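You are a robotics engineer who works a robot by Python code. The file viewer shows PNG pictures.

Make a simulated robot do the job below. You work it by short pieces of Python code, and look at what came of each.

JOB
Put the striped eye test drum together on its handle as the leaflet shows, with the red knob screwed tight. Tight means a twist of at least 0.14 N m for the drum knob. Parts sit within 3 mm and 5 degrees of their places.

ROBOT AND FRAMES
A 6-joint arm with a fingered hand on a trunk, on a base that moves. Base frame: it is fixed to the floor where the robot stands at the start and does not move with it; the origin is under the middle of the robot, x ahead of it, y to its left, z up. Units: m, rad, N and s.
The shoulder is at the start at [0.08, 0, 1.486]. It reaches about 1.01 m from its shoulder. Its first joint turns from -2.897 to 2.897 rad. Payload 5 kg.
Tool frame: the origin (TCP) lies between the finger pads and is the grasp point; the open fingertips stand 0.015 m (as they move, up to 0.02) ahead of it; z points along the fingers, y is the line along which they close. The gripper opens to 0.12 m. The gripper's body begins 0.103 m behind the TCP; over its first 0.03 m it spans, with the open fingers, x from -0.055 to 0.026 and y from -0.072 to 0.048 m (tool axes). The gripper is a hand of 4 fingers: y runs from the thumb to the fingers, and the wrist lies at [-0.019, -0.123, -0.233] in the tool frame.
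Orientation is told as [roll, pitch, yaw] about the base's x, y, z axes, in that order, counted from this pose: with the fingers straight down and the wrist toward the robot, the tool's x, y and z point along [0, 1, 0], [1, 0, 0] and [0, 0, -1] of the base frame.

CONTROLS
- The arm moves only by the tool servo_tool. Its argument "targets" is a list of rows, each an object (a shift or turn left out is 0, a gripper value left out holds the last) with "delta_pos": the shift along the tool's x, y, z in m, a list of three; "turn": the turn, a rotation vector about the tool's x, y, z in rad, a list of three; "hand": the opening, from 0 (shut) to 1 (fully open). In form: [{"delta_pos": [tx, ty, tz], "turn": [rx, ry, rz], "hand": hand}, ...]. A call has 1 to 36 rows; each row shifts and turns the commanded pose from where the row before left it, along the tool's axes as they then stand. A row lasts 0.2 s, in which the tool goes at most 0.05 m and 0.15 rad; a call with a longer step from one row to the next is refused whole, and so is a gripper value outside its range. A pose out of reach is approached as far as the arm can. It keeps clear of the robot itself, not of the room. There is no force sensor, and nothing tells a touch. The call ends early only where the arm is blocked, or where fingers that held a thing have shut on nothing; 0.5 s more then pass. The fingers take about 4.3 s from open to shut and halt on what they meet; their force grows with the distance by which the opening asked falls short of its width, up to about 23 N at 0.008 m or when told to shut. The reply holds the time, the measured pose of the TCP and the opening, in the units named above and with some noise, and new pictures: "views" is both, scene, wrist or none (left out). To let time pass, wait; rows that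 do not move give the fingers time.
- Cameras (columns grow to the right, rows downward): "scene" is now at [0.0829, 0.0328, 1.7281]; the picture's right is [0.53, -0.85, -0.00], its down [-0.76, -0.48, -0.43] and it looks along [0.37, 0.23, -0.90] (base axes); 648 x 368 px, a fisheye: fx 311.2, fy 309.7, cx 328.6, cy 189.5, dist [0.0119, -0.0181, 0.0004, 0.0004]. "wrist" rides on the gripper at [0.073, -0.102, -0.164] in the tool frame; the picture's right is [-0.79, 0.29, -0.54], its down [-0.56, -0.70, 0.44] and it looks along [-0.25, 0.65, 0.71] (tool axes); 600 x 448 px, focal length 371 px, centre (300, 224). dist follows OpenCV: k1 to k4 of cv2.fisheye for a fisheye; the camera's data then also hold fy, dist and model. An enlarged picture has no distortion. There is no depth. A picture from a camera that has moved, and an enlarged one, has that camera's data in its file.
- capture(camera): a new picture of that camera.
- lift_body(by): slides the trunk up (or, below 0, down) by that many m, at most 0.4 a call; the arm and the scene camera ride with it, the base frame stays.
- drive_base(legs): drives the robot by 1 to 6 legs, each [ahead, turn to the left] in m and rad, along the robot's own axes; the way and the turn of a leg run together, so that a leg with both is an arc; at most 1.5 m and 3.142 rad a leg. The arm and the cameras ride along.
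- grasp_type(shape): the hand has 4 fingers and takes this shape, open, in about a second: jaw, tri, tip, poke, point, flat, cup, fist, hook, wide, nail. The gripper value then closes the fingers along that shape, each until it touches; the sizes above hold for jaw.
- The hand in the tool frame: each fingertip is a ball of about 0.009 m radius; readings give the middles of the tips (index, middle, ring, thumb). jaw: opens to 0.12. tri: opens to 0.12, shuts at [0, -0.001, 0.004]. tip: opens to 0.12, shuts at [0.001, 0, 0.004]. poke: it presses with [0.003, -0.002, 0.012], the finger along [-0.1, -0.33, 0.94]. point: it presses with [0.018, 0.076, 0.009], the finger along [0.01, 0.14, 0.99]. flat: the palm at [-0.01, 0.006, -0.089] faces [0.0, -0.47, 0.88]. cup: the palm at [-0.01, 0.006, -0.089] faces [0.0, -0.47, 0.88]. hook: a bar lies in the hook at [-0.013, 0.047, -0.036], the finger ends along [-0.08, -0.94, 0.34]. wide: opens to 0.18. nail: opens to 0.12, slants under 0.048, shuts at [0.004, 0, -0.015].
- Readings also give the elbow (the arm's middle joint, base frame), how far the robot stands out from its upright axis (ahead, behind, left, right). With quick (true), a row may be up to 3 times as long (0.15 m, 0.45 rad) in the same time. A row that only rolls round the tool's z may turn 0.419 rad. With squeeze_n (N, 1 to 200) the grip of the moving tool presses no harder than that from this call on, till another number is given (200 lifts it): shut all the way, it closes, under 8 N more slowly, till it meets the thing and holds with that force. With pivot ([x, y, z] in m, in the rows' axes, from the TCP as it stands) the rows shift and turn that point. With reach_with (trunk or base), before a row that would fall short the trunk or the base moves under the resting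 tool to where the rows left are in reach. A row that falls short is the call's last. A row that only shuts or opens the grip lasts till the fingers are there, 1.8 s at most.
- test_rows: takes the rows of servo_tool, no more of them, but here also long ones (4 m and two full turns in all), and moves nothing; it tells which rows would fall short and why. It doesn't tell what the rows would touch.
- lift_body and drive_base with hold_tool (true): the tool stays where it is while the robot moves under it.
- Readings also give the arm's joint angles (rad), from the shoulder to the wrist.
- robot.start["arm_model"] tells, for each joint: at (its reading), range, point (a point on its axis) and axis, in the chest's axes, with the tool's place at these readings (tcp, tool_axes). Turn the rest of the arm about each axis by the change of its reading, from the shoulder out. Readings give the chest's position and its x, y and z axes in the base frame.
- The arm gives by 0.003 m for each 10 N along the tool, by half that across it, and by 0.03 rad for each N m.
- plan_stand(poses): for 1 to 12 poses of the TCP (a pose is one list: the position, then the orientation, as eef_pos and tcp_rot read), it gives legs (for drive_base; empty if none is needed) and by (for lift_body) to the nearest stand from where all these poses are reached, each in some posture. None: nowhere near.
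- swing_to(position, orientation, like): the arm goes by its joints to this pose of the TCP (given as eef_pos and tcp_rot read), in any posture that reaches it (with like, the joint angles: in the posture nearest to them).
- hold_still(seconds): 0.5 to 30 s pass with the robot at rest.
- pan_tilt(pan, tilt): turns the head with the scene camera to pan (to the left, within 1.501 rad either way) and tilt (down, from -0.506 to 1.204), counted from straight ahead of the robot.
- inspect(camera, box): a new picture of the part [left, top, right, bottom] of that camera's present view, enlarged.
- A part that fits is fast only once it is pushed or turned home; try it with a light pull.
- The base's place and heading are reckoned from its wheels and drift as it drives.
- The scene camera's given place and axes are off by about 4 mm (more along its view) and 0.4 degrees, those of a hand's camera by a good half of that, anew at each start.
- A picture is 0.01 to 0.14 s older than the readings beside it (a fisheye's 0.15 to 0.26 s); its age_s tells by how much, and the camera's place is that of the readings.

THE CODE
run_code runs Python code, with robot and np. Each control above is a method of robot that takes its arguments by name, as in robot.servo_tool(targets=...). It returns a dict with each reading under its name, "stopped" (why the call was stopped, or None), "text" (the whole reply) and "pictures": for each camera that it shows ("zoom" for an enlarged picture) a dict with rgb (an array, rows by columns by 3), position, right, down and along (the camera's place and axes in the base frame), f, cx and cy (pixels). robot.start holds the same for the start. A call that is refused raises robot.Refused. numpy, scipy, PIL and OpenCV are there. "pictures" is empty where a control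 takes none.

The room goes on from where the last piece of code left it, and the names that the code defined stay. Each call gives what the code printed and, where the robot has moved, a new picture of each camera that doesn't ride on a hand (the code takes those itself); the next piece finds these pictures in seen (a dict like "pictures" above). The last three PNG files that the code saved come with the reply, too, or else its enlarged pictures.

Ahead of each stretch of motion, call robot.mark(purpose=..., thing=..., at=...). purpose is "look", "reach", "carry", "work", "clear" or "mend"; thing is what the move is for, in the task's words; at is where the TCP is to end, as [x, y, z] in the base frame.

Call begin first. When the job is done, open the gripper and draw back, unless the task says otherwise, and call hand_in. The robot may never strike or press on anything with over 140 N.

Request:
begin()

```text
The code runs in /workdir/runs/start0.
clock: 0.0
eef_pos: [0.7168, -0.2786, 1.257]
tcp_rot: [0.001, 0.0, -0.001]
gripper_width: 0.1197
shape: jaw
fingertips: [[0.0079, 0.068, 0.0041], [-0.0143, 0.069, 0.0048], [-0.0359, 0.0684, -0.0001], [0.0003, -0.0686, 0.0024]]
joint angles: [0.529, 0.89, 0.0, 1.531, 0.319, -1.831, -0.351]
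elbow: [0.3731, -0.1704, 1.2583]
trunk travel left (down, up): [-0.766, 0.074]
robot x, y, heading: [-0.002, 0.0029, 0.005]
stands out: [0.808, 0.296, 0.338, 0.349]
chest position: [0.0013, 0.0003, 1.4852]
chest axes: [[1.0, 0.0, -0.0001], [0.0, 1.0, 0.0001], [0.0001, -0.0001, 1.0]]
head pan, tilt: [0.56, 1.121]
at 0 s; pictures: scene
```

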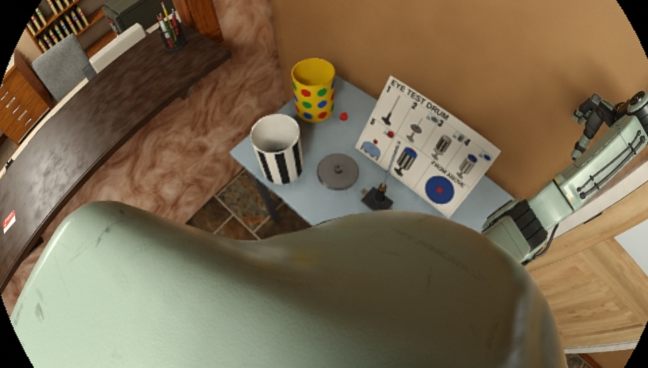

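```python
from PIL import Image
print(robot.start.keys())
print(robot.start["arm_model"])
r=robot.inspect(camera="scene", box=[350,70,510,225])
z=r['pictures']['zoom']; print({k:v for k,v in z.items() if k!='rgb'}, z['rgb'].shape)
Image.fromarray(z['rgb']).save('leaflet.png')
r2=robot.inspect(camera="scene", box=[230,40,430,240])
z2=r2['pictures']['zoom']
Image.fromarray(z2['rgb']).save('parts.png')
print(r2['text'])
```

```text
dict_keys(['stopped', 'text', 'clock', 'eef_pos', 'tcp_rot', 'gripper_width', 'shape', 'fingertips', 'joint angles', 'elbow', 'trunk travel left (down, up)', 'robot x, y, heading', 'stands out', 'chest position', 'chest axes', 'head pan, tilt', 'pictures', 'arm_model'])
{'at': [0.52831, 0.88959, 0.0, 1.53135, 0.31922, -1.83085, -0.35151], 'range': [[-2.86234, 2.86234], [-1.15192, 2.16421], [0.0, 0.0], [0.03491, 2.56563], [-2.86234, 2.86234], [-2.00713, 2.00713], [-3.00197, 3.00197]], 'point': [[0.0798, 0.0002, 0.1051], [0.0798, 0.0002, 0.0001], [0.1618, -0.0477, -0.0768], [0.3741, -0.1715, -0.2262], [0.4612, -0.2224, -0.17], [0.5929, -0.2992, 0.0037], [0.635, -0.2992, -0.0522]], 'axis': [[0.0001, -0.0001, -1.0], [-0.504, -0.8637, 0.0], [0.0, 0.0, 0.0], [-0.504, -0.8637, 0.0], [0.5698, -0.3325, 0.7515], [-0.275, -0.9389, -0.207], [0.6018, -0.0002, -0.7986]], 'slides': [False, False, False, False, False, False, False], 'tcp': [0.7158, -0.2798, -0.2293], 'tool_axes': [[0.0, 1.0, -0.0002], [1.0, 0.0, 0.0], [0.0, -0.0002, -1.0]]}
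{'position': array([0.0829, 0.0328, 1.7281]), 'right': array([ 5.312e-01, -8.472e-01, -2.000e-04]), 'down': array([-0.7629, -0.4783, -0.435 ]), 'along': array([ 0.3685,  0.2312, -0.9004]), 'f': 1028.6, 'cx': -71.4, 'cy': 495.0, 'age_s': 0.186} (648, 648, 3)
2.88 times; it has an f, cx and cy of its own
at 0 s; pictures: leaflet.png, parts.png
```

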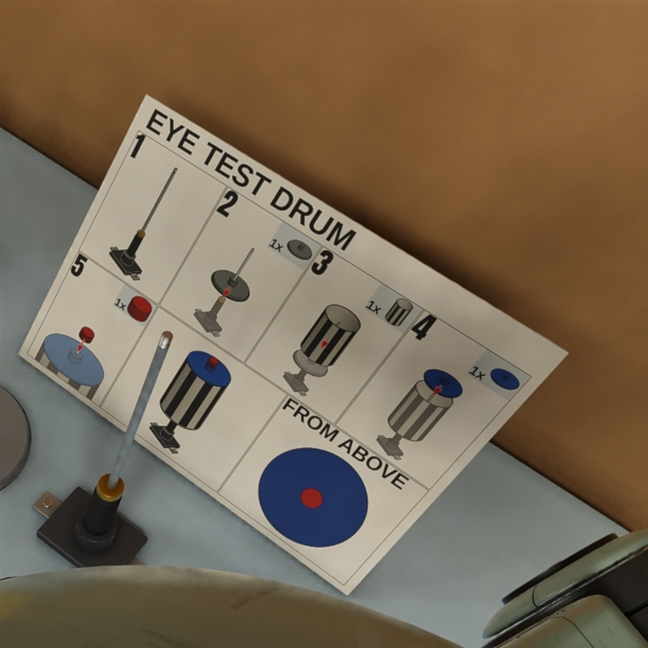

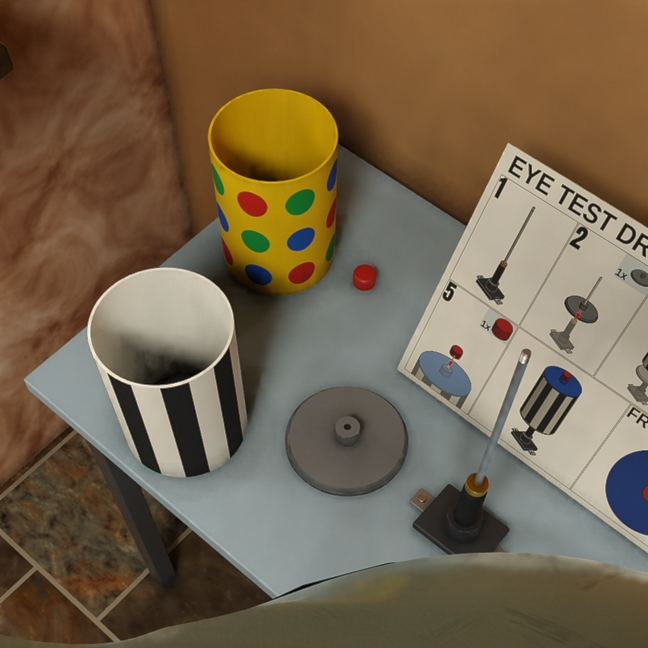

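```python
def zoom(box,name,cam="scene"):
    r=robot.inspect(camera=cam, box=box)
    z=r['pictures']['zoom']
    Image.fromarray(z['rgb']).save(name)
    return z
zs={}
zs['a']=zoom([375,85,445,155],'a.png')
zs['b']=zoom([425,115,495,185],'b.png')
zs['c']=zoom([352,118,422,188],'c.png')
```

```text
at 0 s; pictures: a.png, b.png, c.png
```

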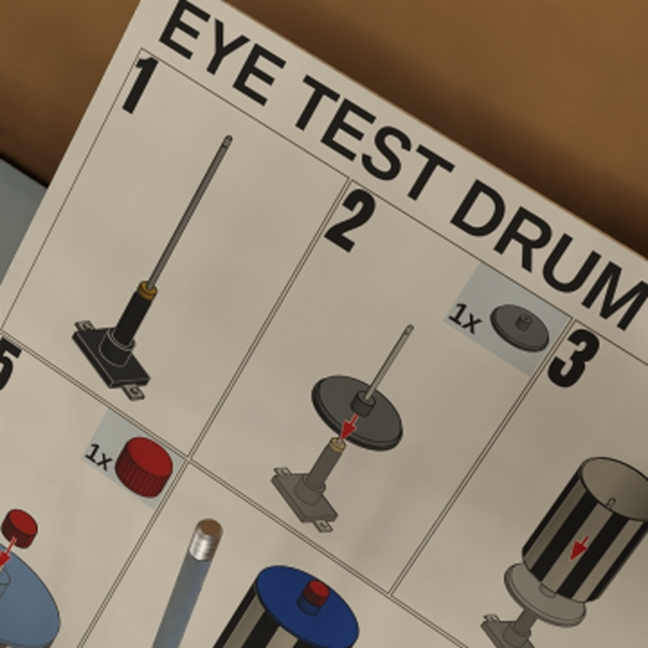

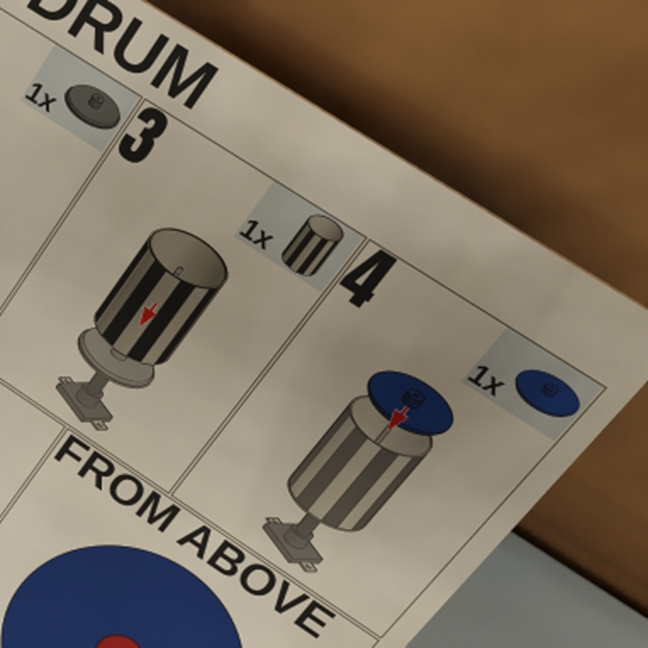

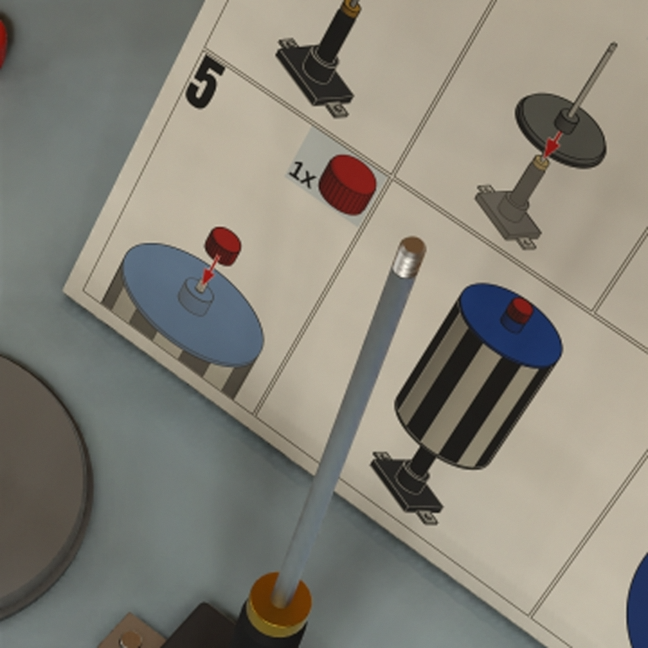

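```python
zs['disc']=zoom([312,145,366,199],'a.png')
zs['base']=zoom([350,165,404,219],'b.png')
r=robot.capture(camera='wrist'); w=r['pictures']['wrist']; Image.fromarray(w['rgb']).save('c.png'); print({k:v for k,v in w.items() if k!='rgb'})
print({k:v for k,v in robot.start['pictures']['scene'].items() if k!='rgb'})
```

```text
{'position': array([ 0.6154, -0.2072,  1.4202]), 'right': array([ 0.2877, -0.7889,  0.543 ]), 'down': array([-0.7001, -0.5602, -0.4429]), 'along': array([ 0.6535, -0.2526, -0.7135]), 'f': 370.9, 'cx': 300.0, 'cy': 224.0, 'age_s': 0.087}
{'position': array([0.0829, 0.0328, 1.7281]), 'right': array([ 5.312e-01, -8.472e-01, -2.000e-04]), 'down': array([-0.7629, -0.4783, -0.435 ]), 'along': array([ 0.3685,  0.2312, -0.9004]), 'f': 311.2, 'cx': 328.6, 'cy': 189.5, 'fy': 309.7, 'dist': array([ 0.0119, -0.0181,  0.0004,  0.0004]), 'model': 'fisheye', 'age_s': 0.186}
at 0 s; pictures: a.png, b.png, c.png
```

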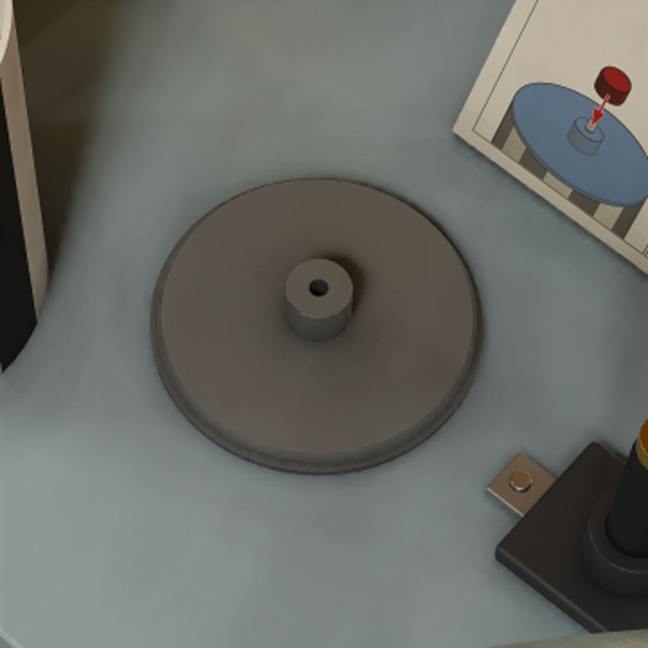

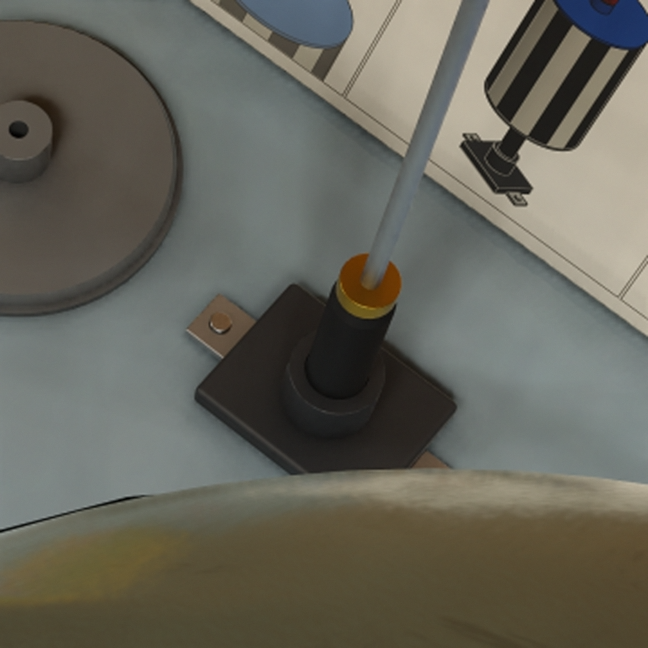

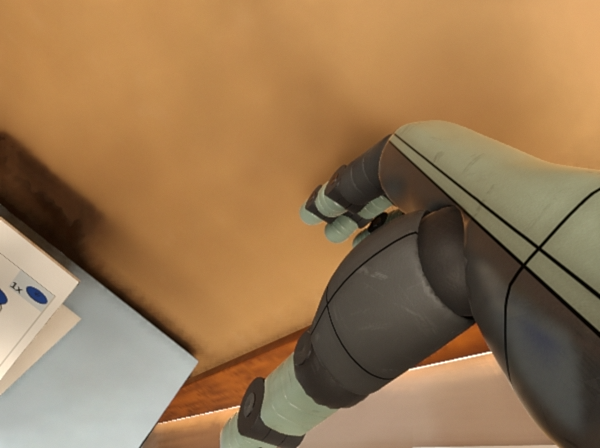

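```python
import cv2
from scipy.spatial.transform import Rotation as Rot
from scipy.optimize import least_squares
np.set_printoptions(precision=4, suppress=True, linewidth=160)
def camR(p):
    R=np.stack([p['right'],p['down'],p['along']],1).astype(float)
    U,_,Vt=np.linalg.svd(R); return U@Vt
def ray(p,u,v):
    if p.get('model')=='fisheye':
        K=np.array([[p['f'],0,p['cx']],[0,p['fy'],p['cy']],[0,0,1]])
        xy=cv2.fisheye.undistortPoints(np.array([[[u,v]]],float),K,np.array(p['dist'],float))[0,0]
    else:
        xy=[(u-p['cx'])/p['f'],(v-p['cy'])/p.get('fy',p['f'])]
    d=camR(p)@np.array([xy[0],xy[1],1.0]); return np.array(p['position'],float), d/np.linalg.norm(d)
def proj(p,X):
    X=np.atleast_2d(X); c=(X-p['position'])@camR(p)
    if p.get('model')=='fisheye':
        K=np.array([[p['f'],0,p['cx']],[0,p['fy'],p['cy']],[0,0,1]])
        return cv2.fisheye.projectPoints(c.reshape(-1,1,3),np.zeros(3),np.zeros(3),K,np.array(p['dist'],float))[0].reshape(-1,2)
    return np.stack([p['f']*c[:,0]/c[:,2]+p['cx'],p.get('fy',p['f'])*c[:,1]/c[:,2]+p['cy']],1)
def onz(p,u,v,z):
    o,d=ray(p,u,v); return o+d*(z-o[2])/d[2]
def tri(rays):
    A=np.zeros((3,3));b=np.zeros(3)
    for o,d in rays:
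        M=np.eye(3)-np.outer(d,d);A+=M;b+=M@o
    X=np.linalg.solve(A,b)
    return X,[float(np.linalg.norm(np.cross(X-o,d))) for o,d in rays]
print(tri([ray(z,568,353),ray(w,78.5,282)]))
print(tri([ray(z,504,378),ray(w,36,295)]))
for zz in [0.7,0.75,0.8,0.85,0.9,0.95]:
    print(zz,onz(z,492,443,zz),onz(z,625,527,zz),onz(z,0,127,zz),'|',onz(w,80,263,zz),onz(w,197,360,zz))
```

```text
(array([ 0.7476, -0.1592,  1.0313]), [0.002409925310567047, 0.002409925310567005])
(array([ 0.7306, -0.132 ,  0.9931]), [0.0028922138773491437, 0.0028922138773492707])
0.7 [ 0.8998 -0.2114  0.7   ] [ 0.8752 -0.369   0.7   ] [1.0192 0.507  0.7   ] | [ 0.8878 -0.1031  0.7   ] [ 0.8377 -0.3748  0.7   ]
0.75 [ 0.86   -0.1995  0.75  ] [ 0.8367 -0.3495  0.75  ] [0.9737 0.4839 0.75  ] | [ 0.8689 -0.1103  0.75  ] [ 0.8223 -0.3632  0.75  ]
0.8 [ 0.8203 -0.1876  0.8   ] [ 0.7981 -0.3299  0.8   ] [0.9281 0.4609 0.8   ] | [ 0.85   -0.1176  0.8   ] [ 0.8069 -0.3516  0.8   ]
0.85 [ 0.7806 -0.1758  0.85  ] [ 0.7596 -0.3104  0.85  ] [0.8826 0.4378 0.85  ] | [ 0.831  -0.1248  0.85  ] [ 0.7914 -0.3399  0.85  ]
0.9 [ 0.7409 -0.1639  0.9   ] [ 0.7211 -0.2909  0.9   ] [0.8371 0.4147 0.9   ] | [ 0.8121 -0.132   0.9   ] [ 0.776  -0.3283  0.9   ]
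0.95 [ 0.7011 -0.152   0.95  ] [ 0.6825 -0.2713  0.95  ] [0.7915 0.3917 0.95  ] | [ 0.7932 -0.1392  0.95  ] [ 0.7606 -0.3166  0.95  ]
at 0 s; pictures: none, as the robot has not moved
```

```python
T=0.775
print('disc',onz(zs['disc'],317,326,T), onz(zs['disc'],150,320,T),onz(zs['disc'],483,320,T))
print('hub top',onz(zs['disc'],319,288,T+0.028),onz(zs['disc'],286,288,T+0.028),onz(zs['disc'],353,288,T+0.028))
print('hole',onz(zs['disc'],309,288,T+0.028),onz(zs['disc'],329,288,T+0.028))
print('base',onz(zs['base'],326,400,T+0.012))
print('knob',onz(z2,365,280,T))
print('drum',onz(z2,185,424,T))
print('yellow',onz(z2,280,252,T))
print('table corners',onz(z2,25,380,T),onz(z2,275,595,T),onz(z2,340,147,T),onz(z2,218,222,T), onz(w,197,360,T))
print('leaflet bottom',onz(z,19,355,T),onz(z,347,595,T), 'top',onz(z,147,95,1.03),onz(z,568,353,1.03))
for zz in [0.85,0.88,0.9,1.0,1.05,1.08,1.1]:
    print(zz,onz(zs['c'],412,247,zz),onz(zs['base'],371,283,zz), onz(z2,162,326,zz))
```

```text
disc [0.5486 0.285  0.775 ] [0.5112 0.3504 0.775 ] [0.5909 0.2232 0.775 ]
hub top [0.5517 0.2868 0.803 ] [0.5439 0.2991 0.803 ] [0.5596 0.2741 0.803 ]
hole [0.5493 0.2905 0.803 ] [0.554  0.2831 0.803 ]
base [0.5163 0.1122 0.787 ]
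knob [0.7712 0.3917 0.775 ]
drum [0.4634 0.4655 0.775 ]
yellow [0.7508 0.514  0.775 ]
table corners [0.4083 0.6735 0.775 ] [0.3376 0.2506 0.775 ] [0.96   0.5466 0.775 ] [0.7496 0.6157 0.775 ] [ 0.8146 -0.3574  0.775 ]
leaflet bottom [0.6709 0.2842 0.775 ] [ 0.5989 -0.1289  0.775 ] top [0.8255 0.2593 1.03  ] [ 0.7507 -0.1577  1.03  ]
0.85 [0.7261 0.1479 0.85  ] [0.5426 0.1159 0.85  ] [0.5287 0.534  0.85  ]
0.88 [0.7041 0.144  0.88  ] [0.5269 0.113  0.88  ] [0.5135 0.5169 0.88  ]
0.9 [0.6895 0.1414 0.9   ] [0.5165 0.1111 0.9   ] [0.5033 0.5054 0.9   ]
1.0 [0.6162 0.1283 1.    ] [0.4641 0.1017 1.    ] [0.4525 0.4484 1.    ]
1.05 [0.5796 0.1217 1.05  ] [0.4379 0.0969 1.05  ] [0.4272 0.4198 1.05  ]
1.08 [0.5576 0.1178 1.08  ] [0.4222 0.0941 1.08  ] [0.4119 0.4027 1.08  ]
1.1 [0.543  0.1152 1.1   ] [0.4117 0.0922 1.1   ] [0.4018 0.3913 1.1   ]
at 0 s; pictures: none, as the robot has not moved
```

```python
zs['knob']=zoom([317,90,371,144],'a.png')
zs['drum']=zoom([236,108,316,188],'b.png')
robot.mark(purpose="look", thing="blue disc", at=[0.7168,-0.2786,1.257])
r=robot.pan_tilt(pan=0.0, tilt=1.05)
print(r['text'])
s1=r['pictures']['scene']; print({k:v for k,v in s1.items() if k!='rgb'})
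```

```text
clock: 1.4
eef_pos: [0.7167, -0.2786, 1.257]
tcp_rot: [0.001, 0.0, -0.001]
gripper_width: 0.1197
shape: jaw
fingertips: [[0.0079, 0.068, 0.0041], [-0.0143, 0.069, 0.0048], [-0.0359, 0.0684, -0.0001], [0.0003, -0.0686, 0.0024]]
joint angles: [0.529, 0.89, 0.0, 1.531, 0.319, -1.831, -0.351]
elbow: [0.3731, -0.1704, 1.2583]
trunk travel left (down, up): [-0.766, 0.074]
robot x, y, heading: [-0.002, 0.0029, 0.005]
stands out: [0.808, 0.296, 0.338, 0.349]
chest position: [0.0012, 0.0003, 1.4852]
chest axes: [[1.0, 0.0, -0.0001], [0.0, 1.0, 0.0001], [0.0001, -0.0001, 1.0]]
head pan, tilt: [0.0, 1.052]
{'position': array([ 0.0971, -0.0002,  1.7326]), 'right': array([ 0.0008, -1.    , -0.0001]), 'down': array([-0.8684, -0.0007, -0.4958]), 'along': array([ 0.4958,  0.0005, -0.8684]), 'f': 311.2, 'cx': 328.6, 'cy': 189.5, 'fy': 309.7, 'dist': array([ 0.0119, -0.0181,  0.0004,  0.0004]), 'model': 'fisheye', 'age_s': 0.188}
at 1 s; pictures: scene, a.png, b.png
```

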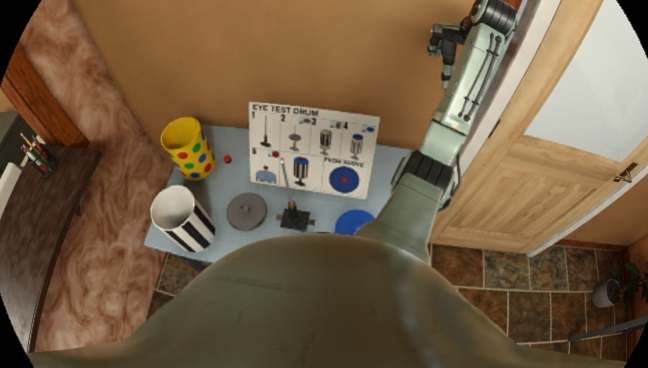

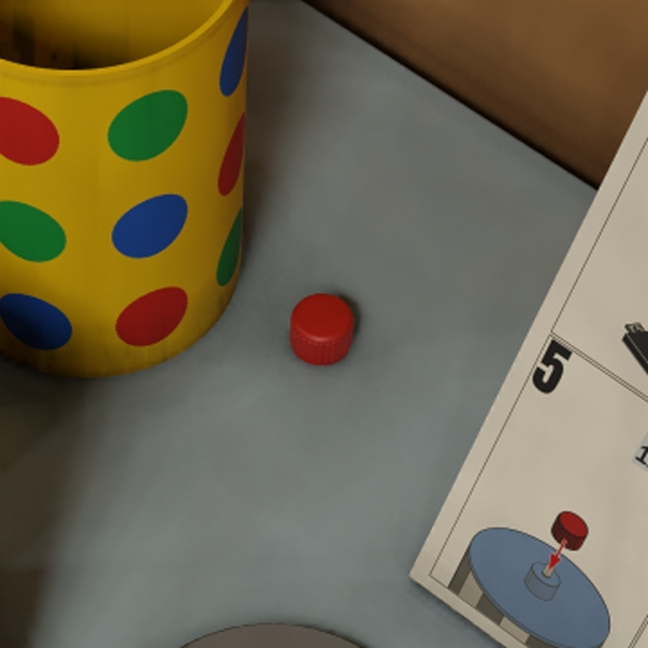

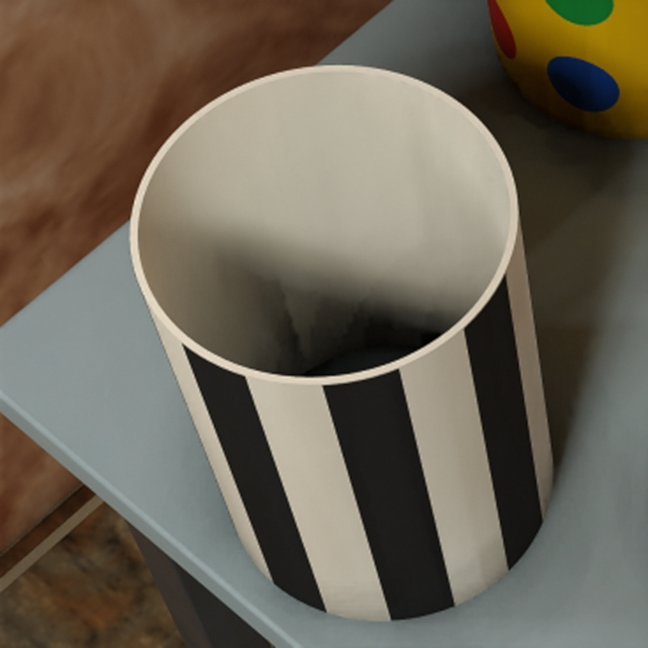

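```python
z1={}
z1['blue']=zoom([330,195,384,249],'a.png')
z1['rod']=zoom([250,150,334,234],'b.png')
z1['all']=zoom([140,90,420,290],'c.png')
for n,b in dict(disc=[220,185,274,239],tip=[256,135,310,189],base=[268,185,322,239],knob=[200,132,254,186],drum=[143,178,223,258]).items():
    z1[n]=robot.inspect(camera='scene',box=b)['pictures']['zoom']
am=robot.start['arm_model']
Q0=np.array(am['at']);RNG=np.array(am['range']);PT=np.array(am['point']);AX=np.array(am['axis'])
TCP0=np.array(am['tcp']);TA0=np.array(am['tool_axes']).T
JI=[0,1,3,4,5,6]
def fk(q,allp=False):
    R=np.eye(3);t=np.zeros(3);pts=[]
    for i in JI:
        pts.append(R@PT[i]+t)
        Ri=Rot.from_rotvec(AX[i]/np.linalg.norm(AX[i])*(q[i]-Q0[i])).as_matrix()
        t=t+R@(PT[i]-Ri@PT[i]);R=R@Ri
    if allp: return R@TCP0+t,R@TA0,np.array(pts)
    return R@TCP0+t,R@TA0
R00=np.array([[0,1,0],[1,0,0],[0,0,-1.]]).T
def rpy2R(rpy): return Rot.from_euler('xyz',rpy).as_matrix()@R00
def R2rpy(R): return Rot.from_matrix(R@R00.T).as_euler('xyz')
def ik(p,R,chest=(0.0013,0.0003,1.4852),hd=0.0,q0=None):
    Rc=Rot.from_euler('z',hd).as_matrix()
    pl=Rc.T@(np.array(p)-np.array(chest));Rl=Rc.T@R
    def res(x):
        q=np.zeros(7);q[JI]=x
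        pp,RR=fk(q)
        return np.r_[pp-pl,0.3*Rot.from_matrix(RR@Rl.T).as_rotvec()]
    if q0 is None:
        wr=pl+Rl@np.array([-0.019,-0.123,-0.233]);q0=Q0.copy();q0[0]=-np.arctan2(wr[1],wr[0]-0.08);q0[4]=0;q0[6]=0
    x0=np.clip(np.array(q0)[JI],RNG[JI,0]+1e-4,RNG[JI,1]-1e-4)
    s=least_squares(res,x0,bounds=(RNG[JI,0],RNG[JI,1]),max_nfev=60)
    q=np.zeros(7);q[JI]=s.x
    return q,float(np.linalg.norm(s.fun))
print(ik([0.7168,-0.2786,1.257],rpy2R([0,0,0])))
```

```text
(array([ 0.5273,  0.8902,  0.    ,  1.5343,  0.3191, -1.8341, -0.3496]), 3.634989679257471e-09)
at 1 s; pictures: a.png, b.png, c.png
```

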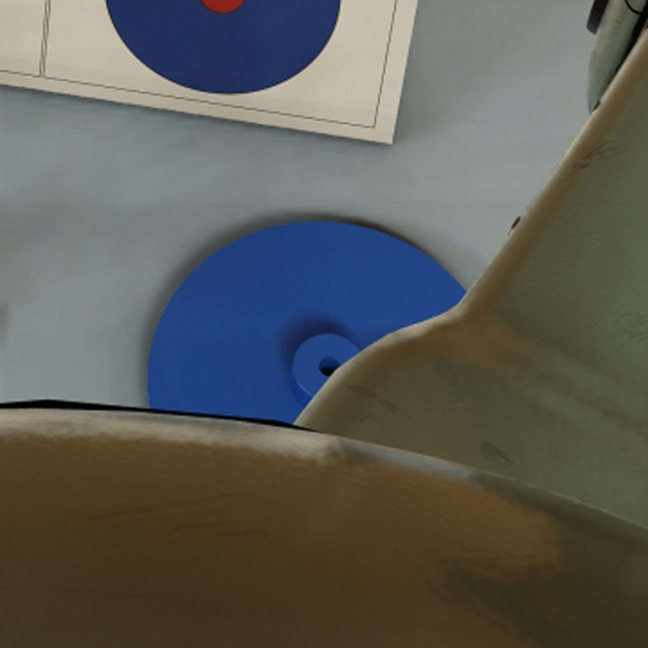

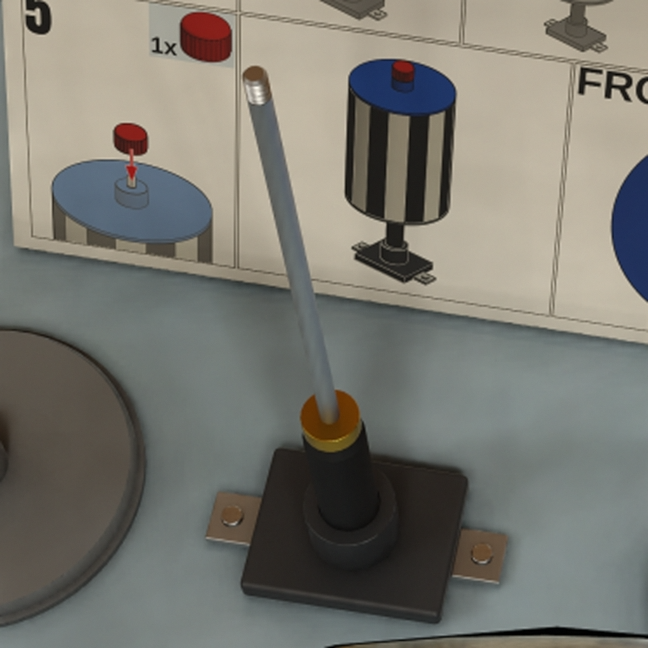

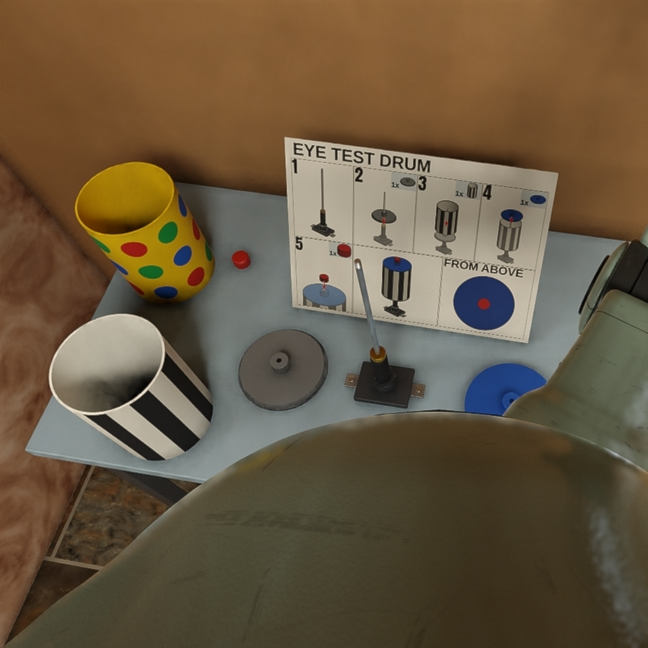

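```python
z1['hand']=zoom([415,0,525,110],'a.png')
z1['arm']=zoom([330,0,570,240],'b.png')
print('blue',onz(z1['blue'],329,367,T+0.032))
print('rod',onz(z1['rod'],352,535,T+0.012),onz(z1['rod'],232,516,T+0.004),onz(z1['rod'],482,553,T+0.004))
for zz in [0.89,0.9,0.91,1.13,1.14,1.15]: print(zz,onz(z1['rod'],255,75,zz),onz(z1['rod'],330,416,zz))
p,R,pts=fk(Q0,True)
print(proj(z1['arm'],pts+np.array([0.0012,0.0003,1.4852])), z1['arm']['f'])
ft=np.array(robot.start['fingertips'])
print(proj(z1['hand'],np.array([0.7167,-0.2786,1.257])+np.vstack([ft,[0.073,-0.102,-0.164]])@R00.T), z1['hand']['f'])
```

```text
blue [ 0.4823 -0.0946  0.807 ]
rod [0.519  0.1125 0.787 ] [0.5318 0.1678 0.779 ] [0.5139 0.0551 0.779 ]
0.89 [0.6947 0.1553 0.89  ] [0.5257 0.112  0.89  ]
0.9 [0.6876 0.1534 0.9   ] [0.5206 0.1107 0.9   ]
0.91 [0.6806 0.1516 0.91  ] [0.5156 0.1094 0.91  ]
1.13 [0.5245 0.111  1.13  ] [0.4036 0.0801 1.13  ]
1.14 [0.5174 0.1091 1.14  ] [0.3986 0.0787 1.14  ]
1.15 [0.5103 0.1073 1.15  ] [0.3935 0.0774 1.15  ]
[[ -5.8713 919.0539]
 [ -4.4031 880.8501]
 [165.8865 517.4454]
 [218.2944 414.5337]
 [350.2915 157.6091]
 [303.8769 196.7812]] 540.2
[[ 74.6522 415.424 ]
 [106.9326 415.4414]
 [141.7224 409.3995]
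 [127.2794 554.0423]
 [111.1994 319.7511]] 1122.6
at 1 s; pictures: a.png, b.png
```

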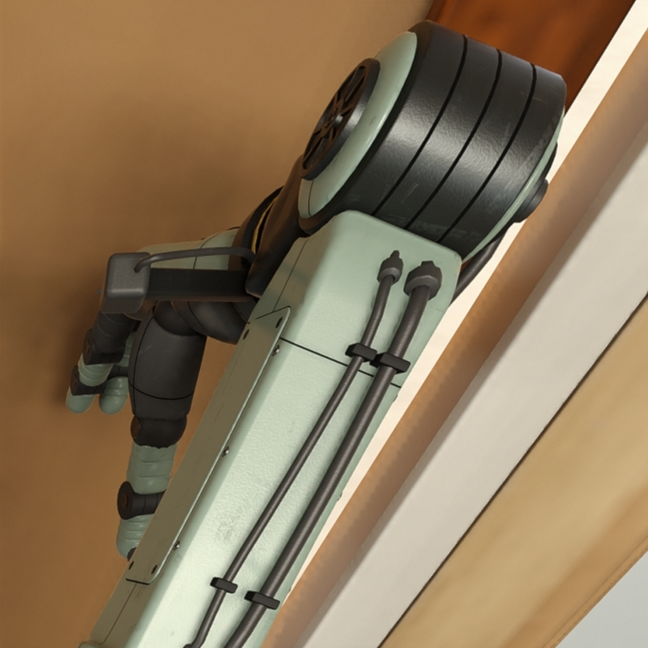

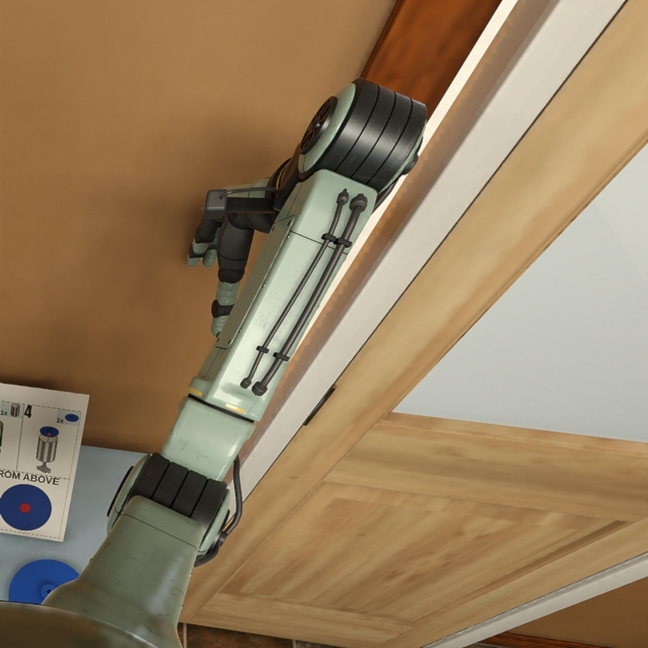

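```python
ROD=np.array([0.519,0.111]);GD=np.array([0.550,0.286]);BD=np.array([0.482,-0.095]);DR=np.array([0.464,0.466]);KN=np.array([0.767,0.390]);YL=np.array([0.751,0.514])
d2r=np.pi/180
def marg(q): return float(np.min(np.minimum(q[JI]-RNG[JI,0],RNG[JI,1]-q[JI])))
def show(name,p,rpy,ch,hd=0):
    q,e=ik(p,rpy2R(np.array(rpy)*d2r),ch,hd)
    pts=fk(q,True)[2]@Rot.from_euler('z',hd).as_matrix().T+np.array(ch)
    print(f"{name:12s} rpy{rpy} err {e:.3f} marg {marg(q):.2f} q {np.round(q,2)} elbow {np.round(pts[2],2)} wrist {np.round(pts[4],2)}")
for bx,cz in [(-0.12,1.485),(-0.16,1.555),(-0.2,1.555),(-0.2,1.45)]:
    ch=(bx,0,cz);print(ch)
    show('grey pick',[*GD,0.80],[28,0,-10],ch)
    show('grey pick',[*GD,0.80],[28,0,10],ch)
    for y in [0,30,50]:
        show('rod top',[*ROD,1.19],[28,0,y],ch)
        show('rod low',[*ROD,0.925],[28,0,y],ch)
    show('drum pick',[*DR,0.96],[0,0,35],ch)
    show('drum high',[*ROD,1.35],[0,0,10],ch)
    show('drum high',[*ROD,1.35],[0,-15,10],ch)
    show('drum low',[*ROD,1.09],[0,0,10],ch)
    show('blue pick',[*BD,0.80],[0,0,0],ch)
    show('knob pick',[*KN,0.79],[0,0,20],ch)
print(robot.plan_stand(poses=[[*GD,0.80,0.49,0,-0.17],[*ROD,1.19,0.49,0,0.5],[*ROD,0.925,0.49,0,0.5],[*DR,0.96,0,0,0.6],[*ROD,1.35,0,0,0.17],[*BD,0.80,0,0,0]])['text'])
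```

```text
39  0.31  0.    1.04 -0.01 -0.56  0.73] elbow [0.11 0.06 1.11] wrist [0.41 0.18 1.  ]
grey pick    rpy[28, 0, 10] err 0.000 marg 0.87 q [-0.28  0.4   0.    0.9   0.55 -0.64 -0.06] elbow [0.15 0.05 1.12] wrist [0.45 0.14 1.  ]
rod top      rpy[28, 0, 0] err 0.000 marg 0.20 q [ 0.04  0.44  0.    2.08  0.42 -1.8   0.38] elbow [ 0.17 -0.01  1.13] wrist [ 0.4  -0.02  1.39]
rod low      rpy[28, 0, 0] err 0.000 marg 0.88 q [ 0.04  0.14  0.    1.64  0.45 -1.13  0.08] elbow [ 0.06 -0.    1.09] wrist [ 0.4  -0.02  1.12]
rod top      rpy[28, 0, 30] err 0.000 marg 0.10 q [ 0.12  0.59  0.    1.8   0.78 -1.91 -0.02] elbow [ 0.22 -0.03  1.17] wrist [ 0.48 -0.06  1.39]
rod low      rpy[28, 0, 30] err 0.000 marg 0.60 q [ 0.12  0.35  0.    1.34  0.73 -1.4  -0.49] elbow [ 0.14 -0.02  1.12] wrist [ 0.48 -0.06  1.12]
rod top      rpy[28, 0, 50] err 0.003 marg 0.00 q [ 0.11  0.7   0.    1.55  0.91 -2.01 -0.31] elbow [ 0.25 -0.03  1.2 ] wrist [ 0.54 -0.06  1.38]
rod low      rpy[28, 0, 50] err 0.000 marg 0.44 q [ 0.11  0.53  0.    1.06  0.79 -1.56 -0.81] elbow [ 0.2  -0.03  1.15] wrist [ 0.54 -0.06  1.12]
drum pick    rpy[0, 0, 35] err 0.000 marg 0.82 q [-0.74  0.48  0.    1.35 -0.08 -1.19  0.14] elbow [0.12 0.15 1.14] wrist [0.37 0.38 1.19]
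drum high    rpy[0, 0, 10] err 0.073 marg 0.00 q [-0.15  0.75  0.    2.07  0.04 -2.01 -0.  ] elbow [0.26 0.05 1.21] wrist [0.41 0.07 1.52]
drum high    rpy[0, -15, 10] err 0.019 marg 0.00 q [-0.15  0.7   0.    2.26  0.02 -2.01 -0.  ] elbow [0.25 0.04 1.2 ] wrist [0.35 0.06 1.53]
drum low     rpy[0, 0, 10] err 0.000 marg 0.32 q [-0.16  0.35  0.    1.99  0.01 -1.69 -0.01] elbow [0.13 0.03 1.12] wrist [0.4  0.07 1.32]
blue pick    rpy[0, 0, 0] err 0.000 marg 1.09 q [ 0.28  0.09  0.    1.44  0.21 -0.92 -0.35] elbow [ 0.03 -0.02  1.08] wrist [ 0.36 -0.11  1.03]
knob pick    rpy[0, 0, 20] err 0.139 marg 0.17 q [-0.44  0.9   0.    0.21 -0.2  -0.33  0.27] elbow [0.27 0.15 1.26] wrist [0.53 0.27 1.08]
(-0.16, 0, 1.555)
grey pick    rpy[28, 0, -10] err 0.012 marg 0.17 q [-0.36  0.65  0.    0.21  0.12 -0.07  0.58] elbow [0.18 0.1  1.26] wrist [0.4  0.18 1.01]
grey pick    rpy[28, 0, 10] err 0.030 marg 0.17 q [-0.27  0.68  0.    0.21  1.13 -0.32 -0.72] elbow [0.2  0.08 1.26] wrist [0.43 0.14 1.02]
rod top      rpy[28, 0, 0] err 0.000 marg 0.42 q [ 0.03  0.4   0.    1.88  0.41 -1.58  0.29] elbow [ 0.11 -0.01  1.19] wrist [ 0.4  -0.02  1.39]
rod low      rpy[28, 0, 0] err 0.000 marg 1.09 q [ 0.03  0.25  0.    1.29  0.52 -0.92 -0.05] elbow [ 0.06 -0.    1.17] wrist [ 0.4  -0.02  1.12]
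rod top      rpy[28, 0, 30] err 0.000 marg 0.27 q [ 0.11  0.57  0.    1.57  0.73 -1.73 -0.18] elbow [ 0.17 -0.03  1.23] wrist [ 0.48 -0.06  1.39]
rod low      rpy[28, 0, 30] err 0.000 marg 0.83 q [ 0.11  0.5   0.    0.89  0.79 -1.18 -0.7 ] elbow [ 0.15 -0.02  1.22] wrist [ 0.48 -0.06  1.12]
rod top      rpy[28, 0, 50] err 0.000 marg 0.15 q [ 0.1   0.72  0.    1.3   0.83 -1.86 -0.5 ] elbow [ 0.22 -0.03  1.27] wrist [ 0.54 -0.06  1.39]
rod low      rpy[28, 0, 50] err 0.004 marg 0.17 q [ 0.1   0.87  0.    0.21  0.86 -1.19 -1.19] elbow [ 0.25 -0.03  1.32] wrist [ 0.53 -0.06  1.12]
drum pick    rpy[0, 0, 35] err 0.000 marg 0.96 q [-0.7   0.57  0.    1.   -0.06 -0.92  0.11] elbow [0.11 0.16 1.23] wrist [0.37 0.38 1.19]
drum high    rpy[0, 0, 10] err 0.016 marg 0.00 q [-0.14  0.74  0.    1.94  0.02 -2.01 -0.01] elbow [0.22 0.04 1.28] wrist [0.4  0.07 1.57]
drum high    rpy[0, -15, 10] err 0.000 marg 0.16 q [-0.14  0.61  0.    2.14  0.03 -1.84 -0.01] elbow [0.18 0.04 1.24] wrist [0.35 0.06 1.54]
drum low     rpy[0, 0, 10] err 0.000 marg 0.55 q [-0.14  0.34  0.    1.76  0.02 -1.45 -0.03] elbow [0.09 0.03 1.18] wrist [0.4  0.07 1.32]
blue pick    rpy[0, 0, 0] err 0.000 marg 0.98 q [ 0.26  0.26  0.    1.01  0.25 -0.65 -0.41] elbow [ 0.06 -0.04  1.17] wrist [ 0.36 -0.11  1.03]
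knob pick    rpy[0, 0, 20] err 0.206 marg 0.17 q [-0.42  0.85  0.    0.21 -0.24 -0.25  0.29] elbow [0.22 0.14 1.32] wrist [0.48 0.25 1.12]
(-0.2, 0, 1.555)
grey pick    rpy[28, 0, -10] err 0.038 marg 0.17 q [-0.34  0.69  0.    0.21  0.1  -0.1   0.59] elbow [0.15 0.1  1.27] wrist [0.38 0.18 1.02]
grey pick    rpy[28, 0, 10] err 0.056 marg 0.17 q [-0.26  0.71  0.    0.21  1.04 -0.31 -0.64] elbow [0.16 0.08 1.27] wrist [0.4  0.14 1.03]
rod top      rpy[28, 0, 0] err 0.000 marg 0.48 q [ 0.03  0.48  0.    1.74  0.4  -1.53  0.27] elbow [ 0.1  -0.01  1.21] wrist [ 0.4  -0.02  1.39]
rod low      rpy[28, 0, 0] err 0.000 marg 1.09 q [ 0.03  0.36  0.    1.12  0.54 -0.87 -0.09] elbow [ 0.06 -0.01  1.19] wrist [ 0.4  -0.02  1.12]
rod top      rpy[28, 0, 30] err 0.000 marg 0.34 q [ 0.1   0.67  0.    1.4   0.72 -1.67 -0.23] elbow [ 0.16 -0.03  1.26] wrist [ 0.48 -0.06  1.39]
rod low      rpy[28, 0, 30] err 0.000 marg 0.53 q [ 0.1   0.69  0.    0.56  0.84 -1.07 -0.81] elbow [ 0.17 -0.03  1.27] wrist [ 0.48 -0.06  1.12]
rod top      rpy[28, 0, 50] err 0.000 marg 0.23 q [ 0.1   0.83  0.    1.08  0.81 -1.78 -0.57] elbow [ 0.21 -0.03  1.31] wrist [ 0.54 -0.06  1.39]
rod low      rpy[28, 0, 50] err 0.030 marg 0.17 q [ 0.09  0.89  0.    0.21  0.86 -1.15 -1.17] elbow [ 0.22 -0.03  1.33] wrist [ 0.5  -0.06  1.14]
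drum pick    rpy[0, 0, 35] err 0.000 marg 0.74 q [-0.65  0.69  0.    0.78 -0.04 -0.82  0.06] elbow [0.11 0.18 1.27] wrist [0.37 0.38 1.19]
drum high    rpy[0, 0, 10] err 0.000 marg 0.03 q [-0.13  0.82  0.    1.8   0.03 -1.98 -0.02] elbow [0.2  0.04 1.31] wrist [0.4  0.07 1.58]
drum high    rpy[0, -15, 10] err 0.000 marg 0.24 q [-0.13  0.66  0.    2.01  0.04 -1.76 -0.02] elbow [0.16 0.04 1.26] wrist [0.35 0.06 1.54]
drum low     rpy[0, 0, 10] err 0.000 marg 0.61 q [-0.13  0.43  0.    1.61  0.02 -1.4  -0.04] elbow [0.08 0.03 1.2 ] wrist [0.4  0.07 1.32]
blue pick    rpy[0, 0, 0] err 0.000 marg 0.77 q [ 0.23  0.39  0.    0.81  0.26 -0.58 -0.41] elbow [ 0.07 -0.04  1.19] wrist [ 0.36 -0.11  1.03]
knob pick    rpy[0, 0, 20] err 0.235 marg 0.17 q [-0.41  0.87  0.    0.21 -0.22 -0.25  0.26] elbow [0.19 0.13 1.32] wrist [0.45 0.24 1.13]
(-0.2, 0, 1.45)
grey pick    rpy[28, 0, -10] err 0.000 marg 0.76 q [-0.33  0.53  0.    0.8   0.07 -0.54  0.63] elbow [0.1  0.08 1.12] wrist [0.41 0.18 1.  ]
grey pick    rpy[28, 0, 10] err 0.000 marg 0.48 q [-0.24  0.68  0.    0.51  0.67 -0.57 -0.22] elbow [0.16 0.07 1.16] wrist [0.45 0.14 1.  ]
rod top      rpy[28, 0, 0] err 0.000 marg 0.26 q [ 0.03  0.64  0.    1.83  0.41 -1.75  0.36] elbow [ 0.15 -0.01  1.15] wrist [ 0.4  -0.02  1.39]
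rod low      rpy[28, 0, 0] err 0.000 marg 0.86 q [ 0.03  0.35  0.    1.45  0.45 -1.15  0.09] elbow [ 0.06 -0.01  1.08] wrist [ 0.4  -0.02  1.12]
rod top      rpy[28, 0, 30] err 0.000 marg 0.17 q [ 0.1   0.79  0.    1.49  0.75 -1.83 -0.08] elbow [ 0.2  -0.03  1.19] wrist [ 0.48 -0.06  1.39]
rod low      rpy[28, 0, 30] err 0.000 marg 0.65 q [ 0.1   0.58  0.    1.07  0.74 -1.36 -0.51] elbow [ 0.14 -0.03  1.13] wrist [ 0.48 -0.06  1.12]
rod top      rpy[28, 0, 50] err 0.000 marg 0.08 q [ 0.1   0.94  0.    1.19  0.86 -1.92 -0.41] elbow [ 0.23 -0.03  1.24] wrist [ 0.54 -0.06  1.39]
rod low      rpy[28, 0, 50] err 0.000 marg 0.56 q [ 0.1   0.84  0.    0.59  0.8  -1.44 -0.92] elbow [ 0.21 -0.03  1.21] wrist [ 0.54 -0.06  1.12]
drum pick    rpy[0, 0, 35] err 0.000 marg 0.86 q [-0.65  0.67  0.    1.12 -0.03 -1.15  0.05] elbow [0.1  0.17 1.16] wrist [0.37 0.38 1.19]
drum high    rpy[0, 0, 10] err 0.038 marg 0.00 q [-0.13  1.01  0.    1.72  0.04 -2.01 -0.02] elbow [0.24 0.05 1.26] wrist [0.41 0.07 1.56]
drum high    rpy[0, -15, 10] err 0.000 marg 0.04 q [-0.13  0.9   0.    1.98  0.04 -1.96 -0.01] elbow [0.22 0.04 1.23] wrist [0.35 0.06 1.54]
drum low     rpy[0, 0, 10] err 0.000 marg 0.35 q [-0.13  0.56  0.    1.75  0.02 -1.66 -0.03] elbow [0.13 0.03 1.12] wrist [0.4  0.07 1.32]
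blue pick    rpy[0, 0, 0] err 0.000 marg 1.06 q [ 0.23  0.29  0.    1.29  0.17 -0.95 -0.29] elbow [ 0.03 -0.04  1.07] wrist [ 0.36 -0.11  1.03]
knob pick    rpy[0, 0, 20] err 0.181 marg 0.17 q [-0.41  0.96  0.    0.21 -0.15 -0.34  0.19] elbow [0.21 0.14 1.25] wrist [0.48 0.26 1.08]
legs: None
by: None
at 1 s; pictures: scene
```

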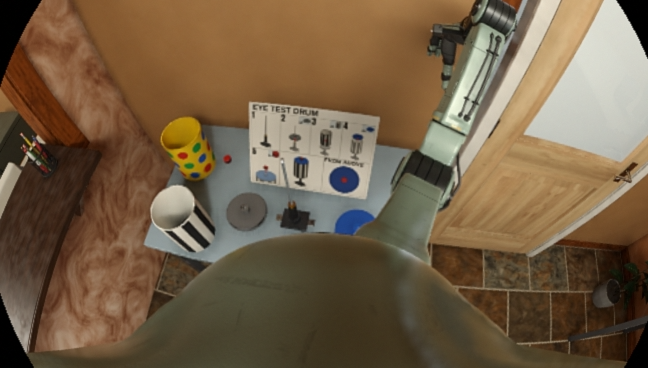

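```python
for n,b in dict(leafL=[243,95,323,175],leafR=[308,100,388,180],leafB=[305,140,385,220],yel=[150,108,230,188]).items():
    z1[n]=robot.inspect(camera='scene',box=b)['pictures']['zoom']
robot.mark(purpose="reach", thing="grey disc", at=[0.55,0.286,0.80])
r=robot.drive_base(legs=[[-0.2,0.0]])
print(r['text'])
s2=r['pictures']['scene']; print({k:v for k,v in s2.items() if k!='rgb'})
last=r
```

```text
clock: 3.2
eef_pos: [0.5174, -0.2796, 1.255]
tcp_rot: [0.001, 0.002, 0.001]
gripper_width: 0.1197
shape: jaw
fingertips: [[0.0079, 0.068, 0.0041], [-0.0143, 0.069, 0.0048], [-0.0359, 0.0684, -0.0001], [-0.0005, -0.0705, 0.0025]]
joint angles: [0.529, 0.888, 0.0, 1.531, 0.319, -1.831, -0.351]
elbow: [0.1732, -0.1714, 1.2598]
trunk travel left (down, up): [-0.766, 0.074]
robot x, y, heading: [-0.2026, 0.003, 0.004]
stands out: [0.81, 0.296, 0.338, 0.349]
chest position: [-0.2003, -0.0018, 1.4859]
chest axes: [[1.0, 0.0025, -0.0019], [-0.0025, 1.0, 0.0002], [0.0019, -0.0001, 1.0]]
head pan, tilt: [0.0, 1.052]
{'position': array([-0.1029, -0.0004,  1.7324]), 'right': array([ 0.0032, -1.    , -0.0002]), 'down': array([-0.8693, -0.0027, -0.4943]), 'along': array([ 0.4943,  0.0017, -0.8693]), 'f': 311.2, 'cx': 328.6, 'cy': 189.5, 'fy': 309.7, 'dist': array([ 0.0119, -0.0181,  0.0004,  0.0004]), 'model': 'fisheye', 'age_s': 0.187}
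at 3 s; pictures: scene, 027_zoom.png, 028_zoom.png, 029_zoom.png
```

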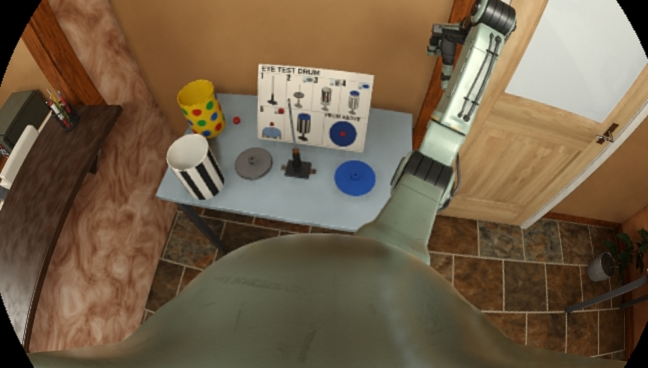

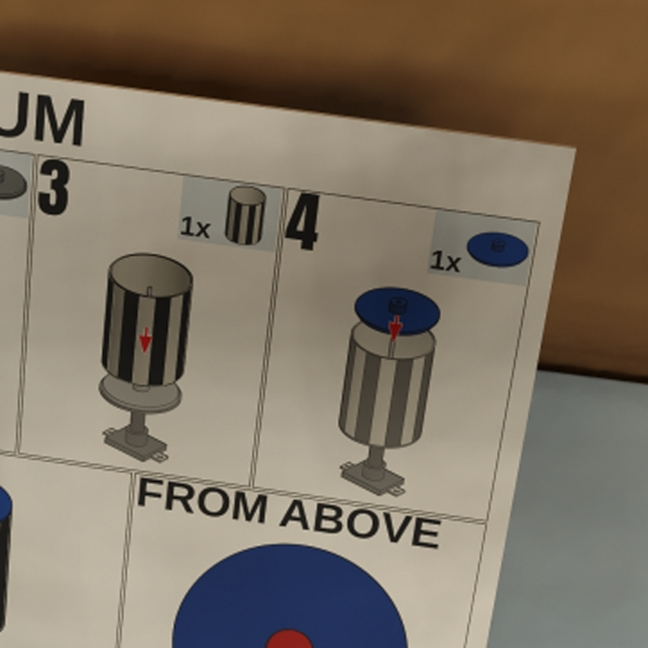

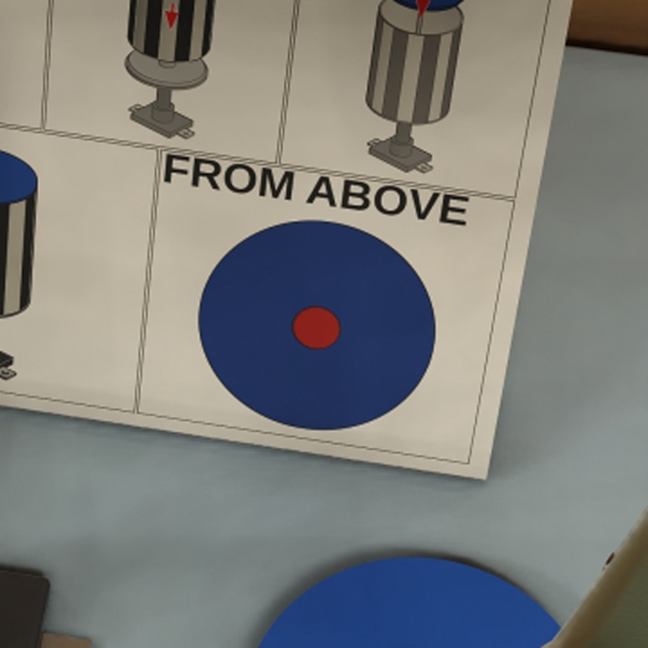

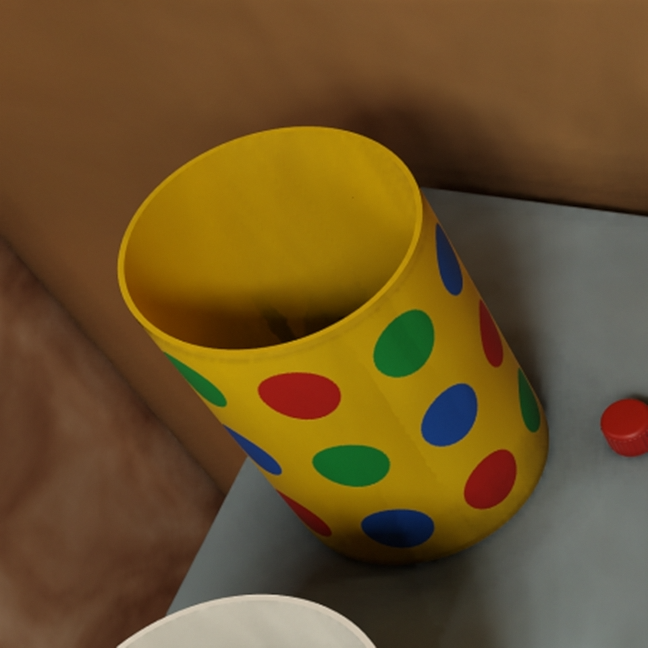

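```python
def zat(X,name=None,cam='scene',half=None,view=None):
    if view is None: view=robot.capture(camera=cam)['pictures'][cam]
    H,W=view['rgb'].shape[:2]
    if half is None: half=27 if cam=='scene' else 50
    u,v=proj(view,np.array(X,float))[0]
    u=int(round(np.clip(u,half,W-half)));v=int(round(np.clip(v,half,H-half)))
    rr=robot.inspect(camera=cam,box=[u-half,v-half,u+half,v+half])
    p=rr['pictures']['zoom']
    if name: Image.fromarray(p['rgb']).save(name)
    return p
y2={}
y2['disc']=zat([*GD,0.785],'a.png',view=s2)
y2['blue']=zat([*BD,0.785],'b.png',view=s2)
y2['rod']=zat([*ROD,0.96],'c.png',view=s2,half=44)
y2['tip']=zat([*ROD,1.1],view=s2)
y2['base']=zat([*ROD,0.83],view=s2)
y2['knob']=zat([*KN,0.78],view=s2)
y2['drum']=zat([*DR,0.88],view=s2,half=38)
y2['yel']=zat([*YL,0.88],view=s2,half=38)
y2['leaf']=robot.inspect(camera='scene',box=[252,48,380,176])['pictures']['zoom']
for k,v in y2.items(): print(k,v['f'],v['cx'],v['cy'],v['position'],v['along'])
rr=robot.capture(camera='wrist');print(rr['text'], rr.keys())
```

```text
disc 2417.3 931.3 540.4 [-0.1029 -0.0004  1.7324] [ 0.4943  0.0017 -0.8693]
blue 2417.3 107.8 415.1 [-0.1029 -0.0004  1.7324] [ 0.4943  0.0017 -0.8693]
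rod 2158.3 577.0 686.4 [-0.1029 -0.0004  1.7324] [ 0.4943  0.0017 -0.8693]
tip 2417.3 638.7 978.3 [-0.1029 -0.0004  1.7324] [ 0.4943  0.0017 -0.8693]
base 2417.3 566.3 535.0 [-0.1029 -0.0004  1.7324] [ 0.4943  0.0017 -0.8693]
knob 2417.3 1079.8 884.9 [-0.1029 -0.0004  1.7324] [ 0.4943  0.0017 -0.8693]
drum 2132.9 1316.8 483.5 [-0.1029 -0.0004  1.7324] [ 0.4943  0.0017 -0.8693]
yel 2003.3 1236.8 906.0 [-0.1029 -0.0004  1.7324] [ 0.4943  0.0017 -0.8693]
leaf 1415.0 388.3 709.8 [-0.1029 -0.0004  1.7324] [ 0.4943  0.0017 -0.8693]
taken dict_keys(['stopped', 'text', 'taken', 'pictures'])
at 3 s; pictures: a.png, b.png, c.png
```

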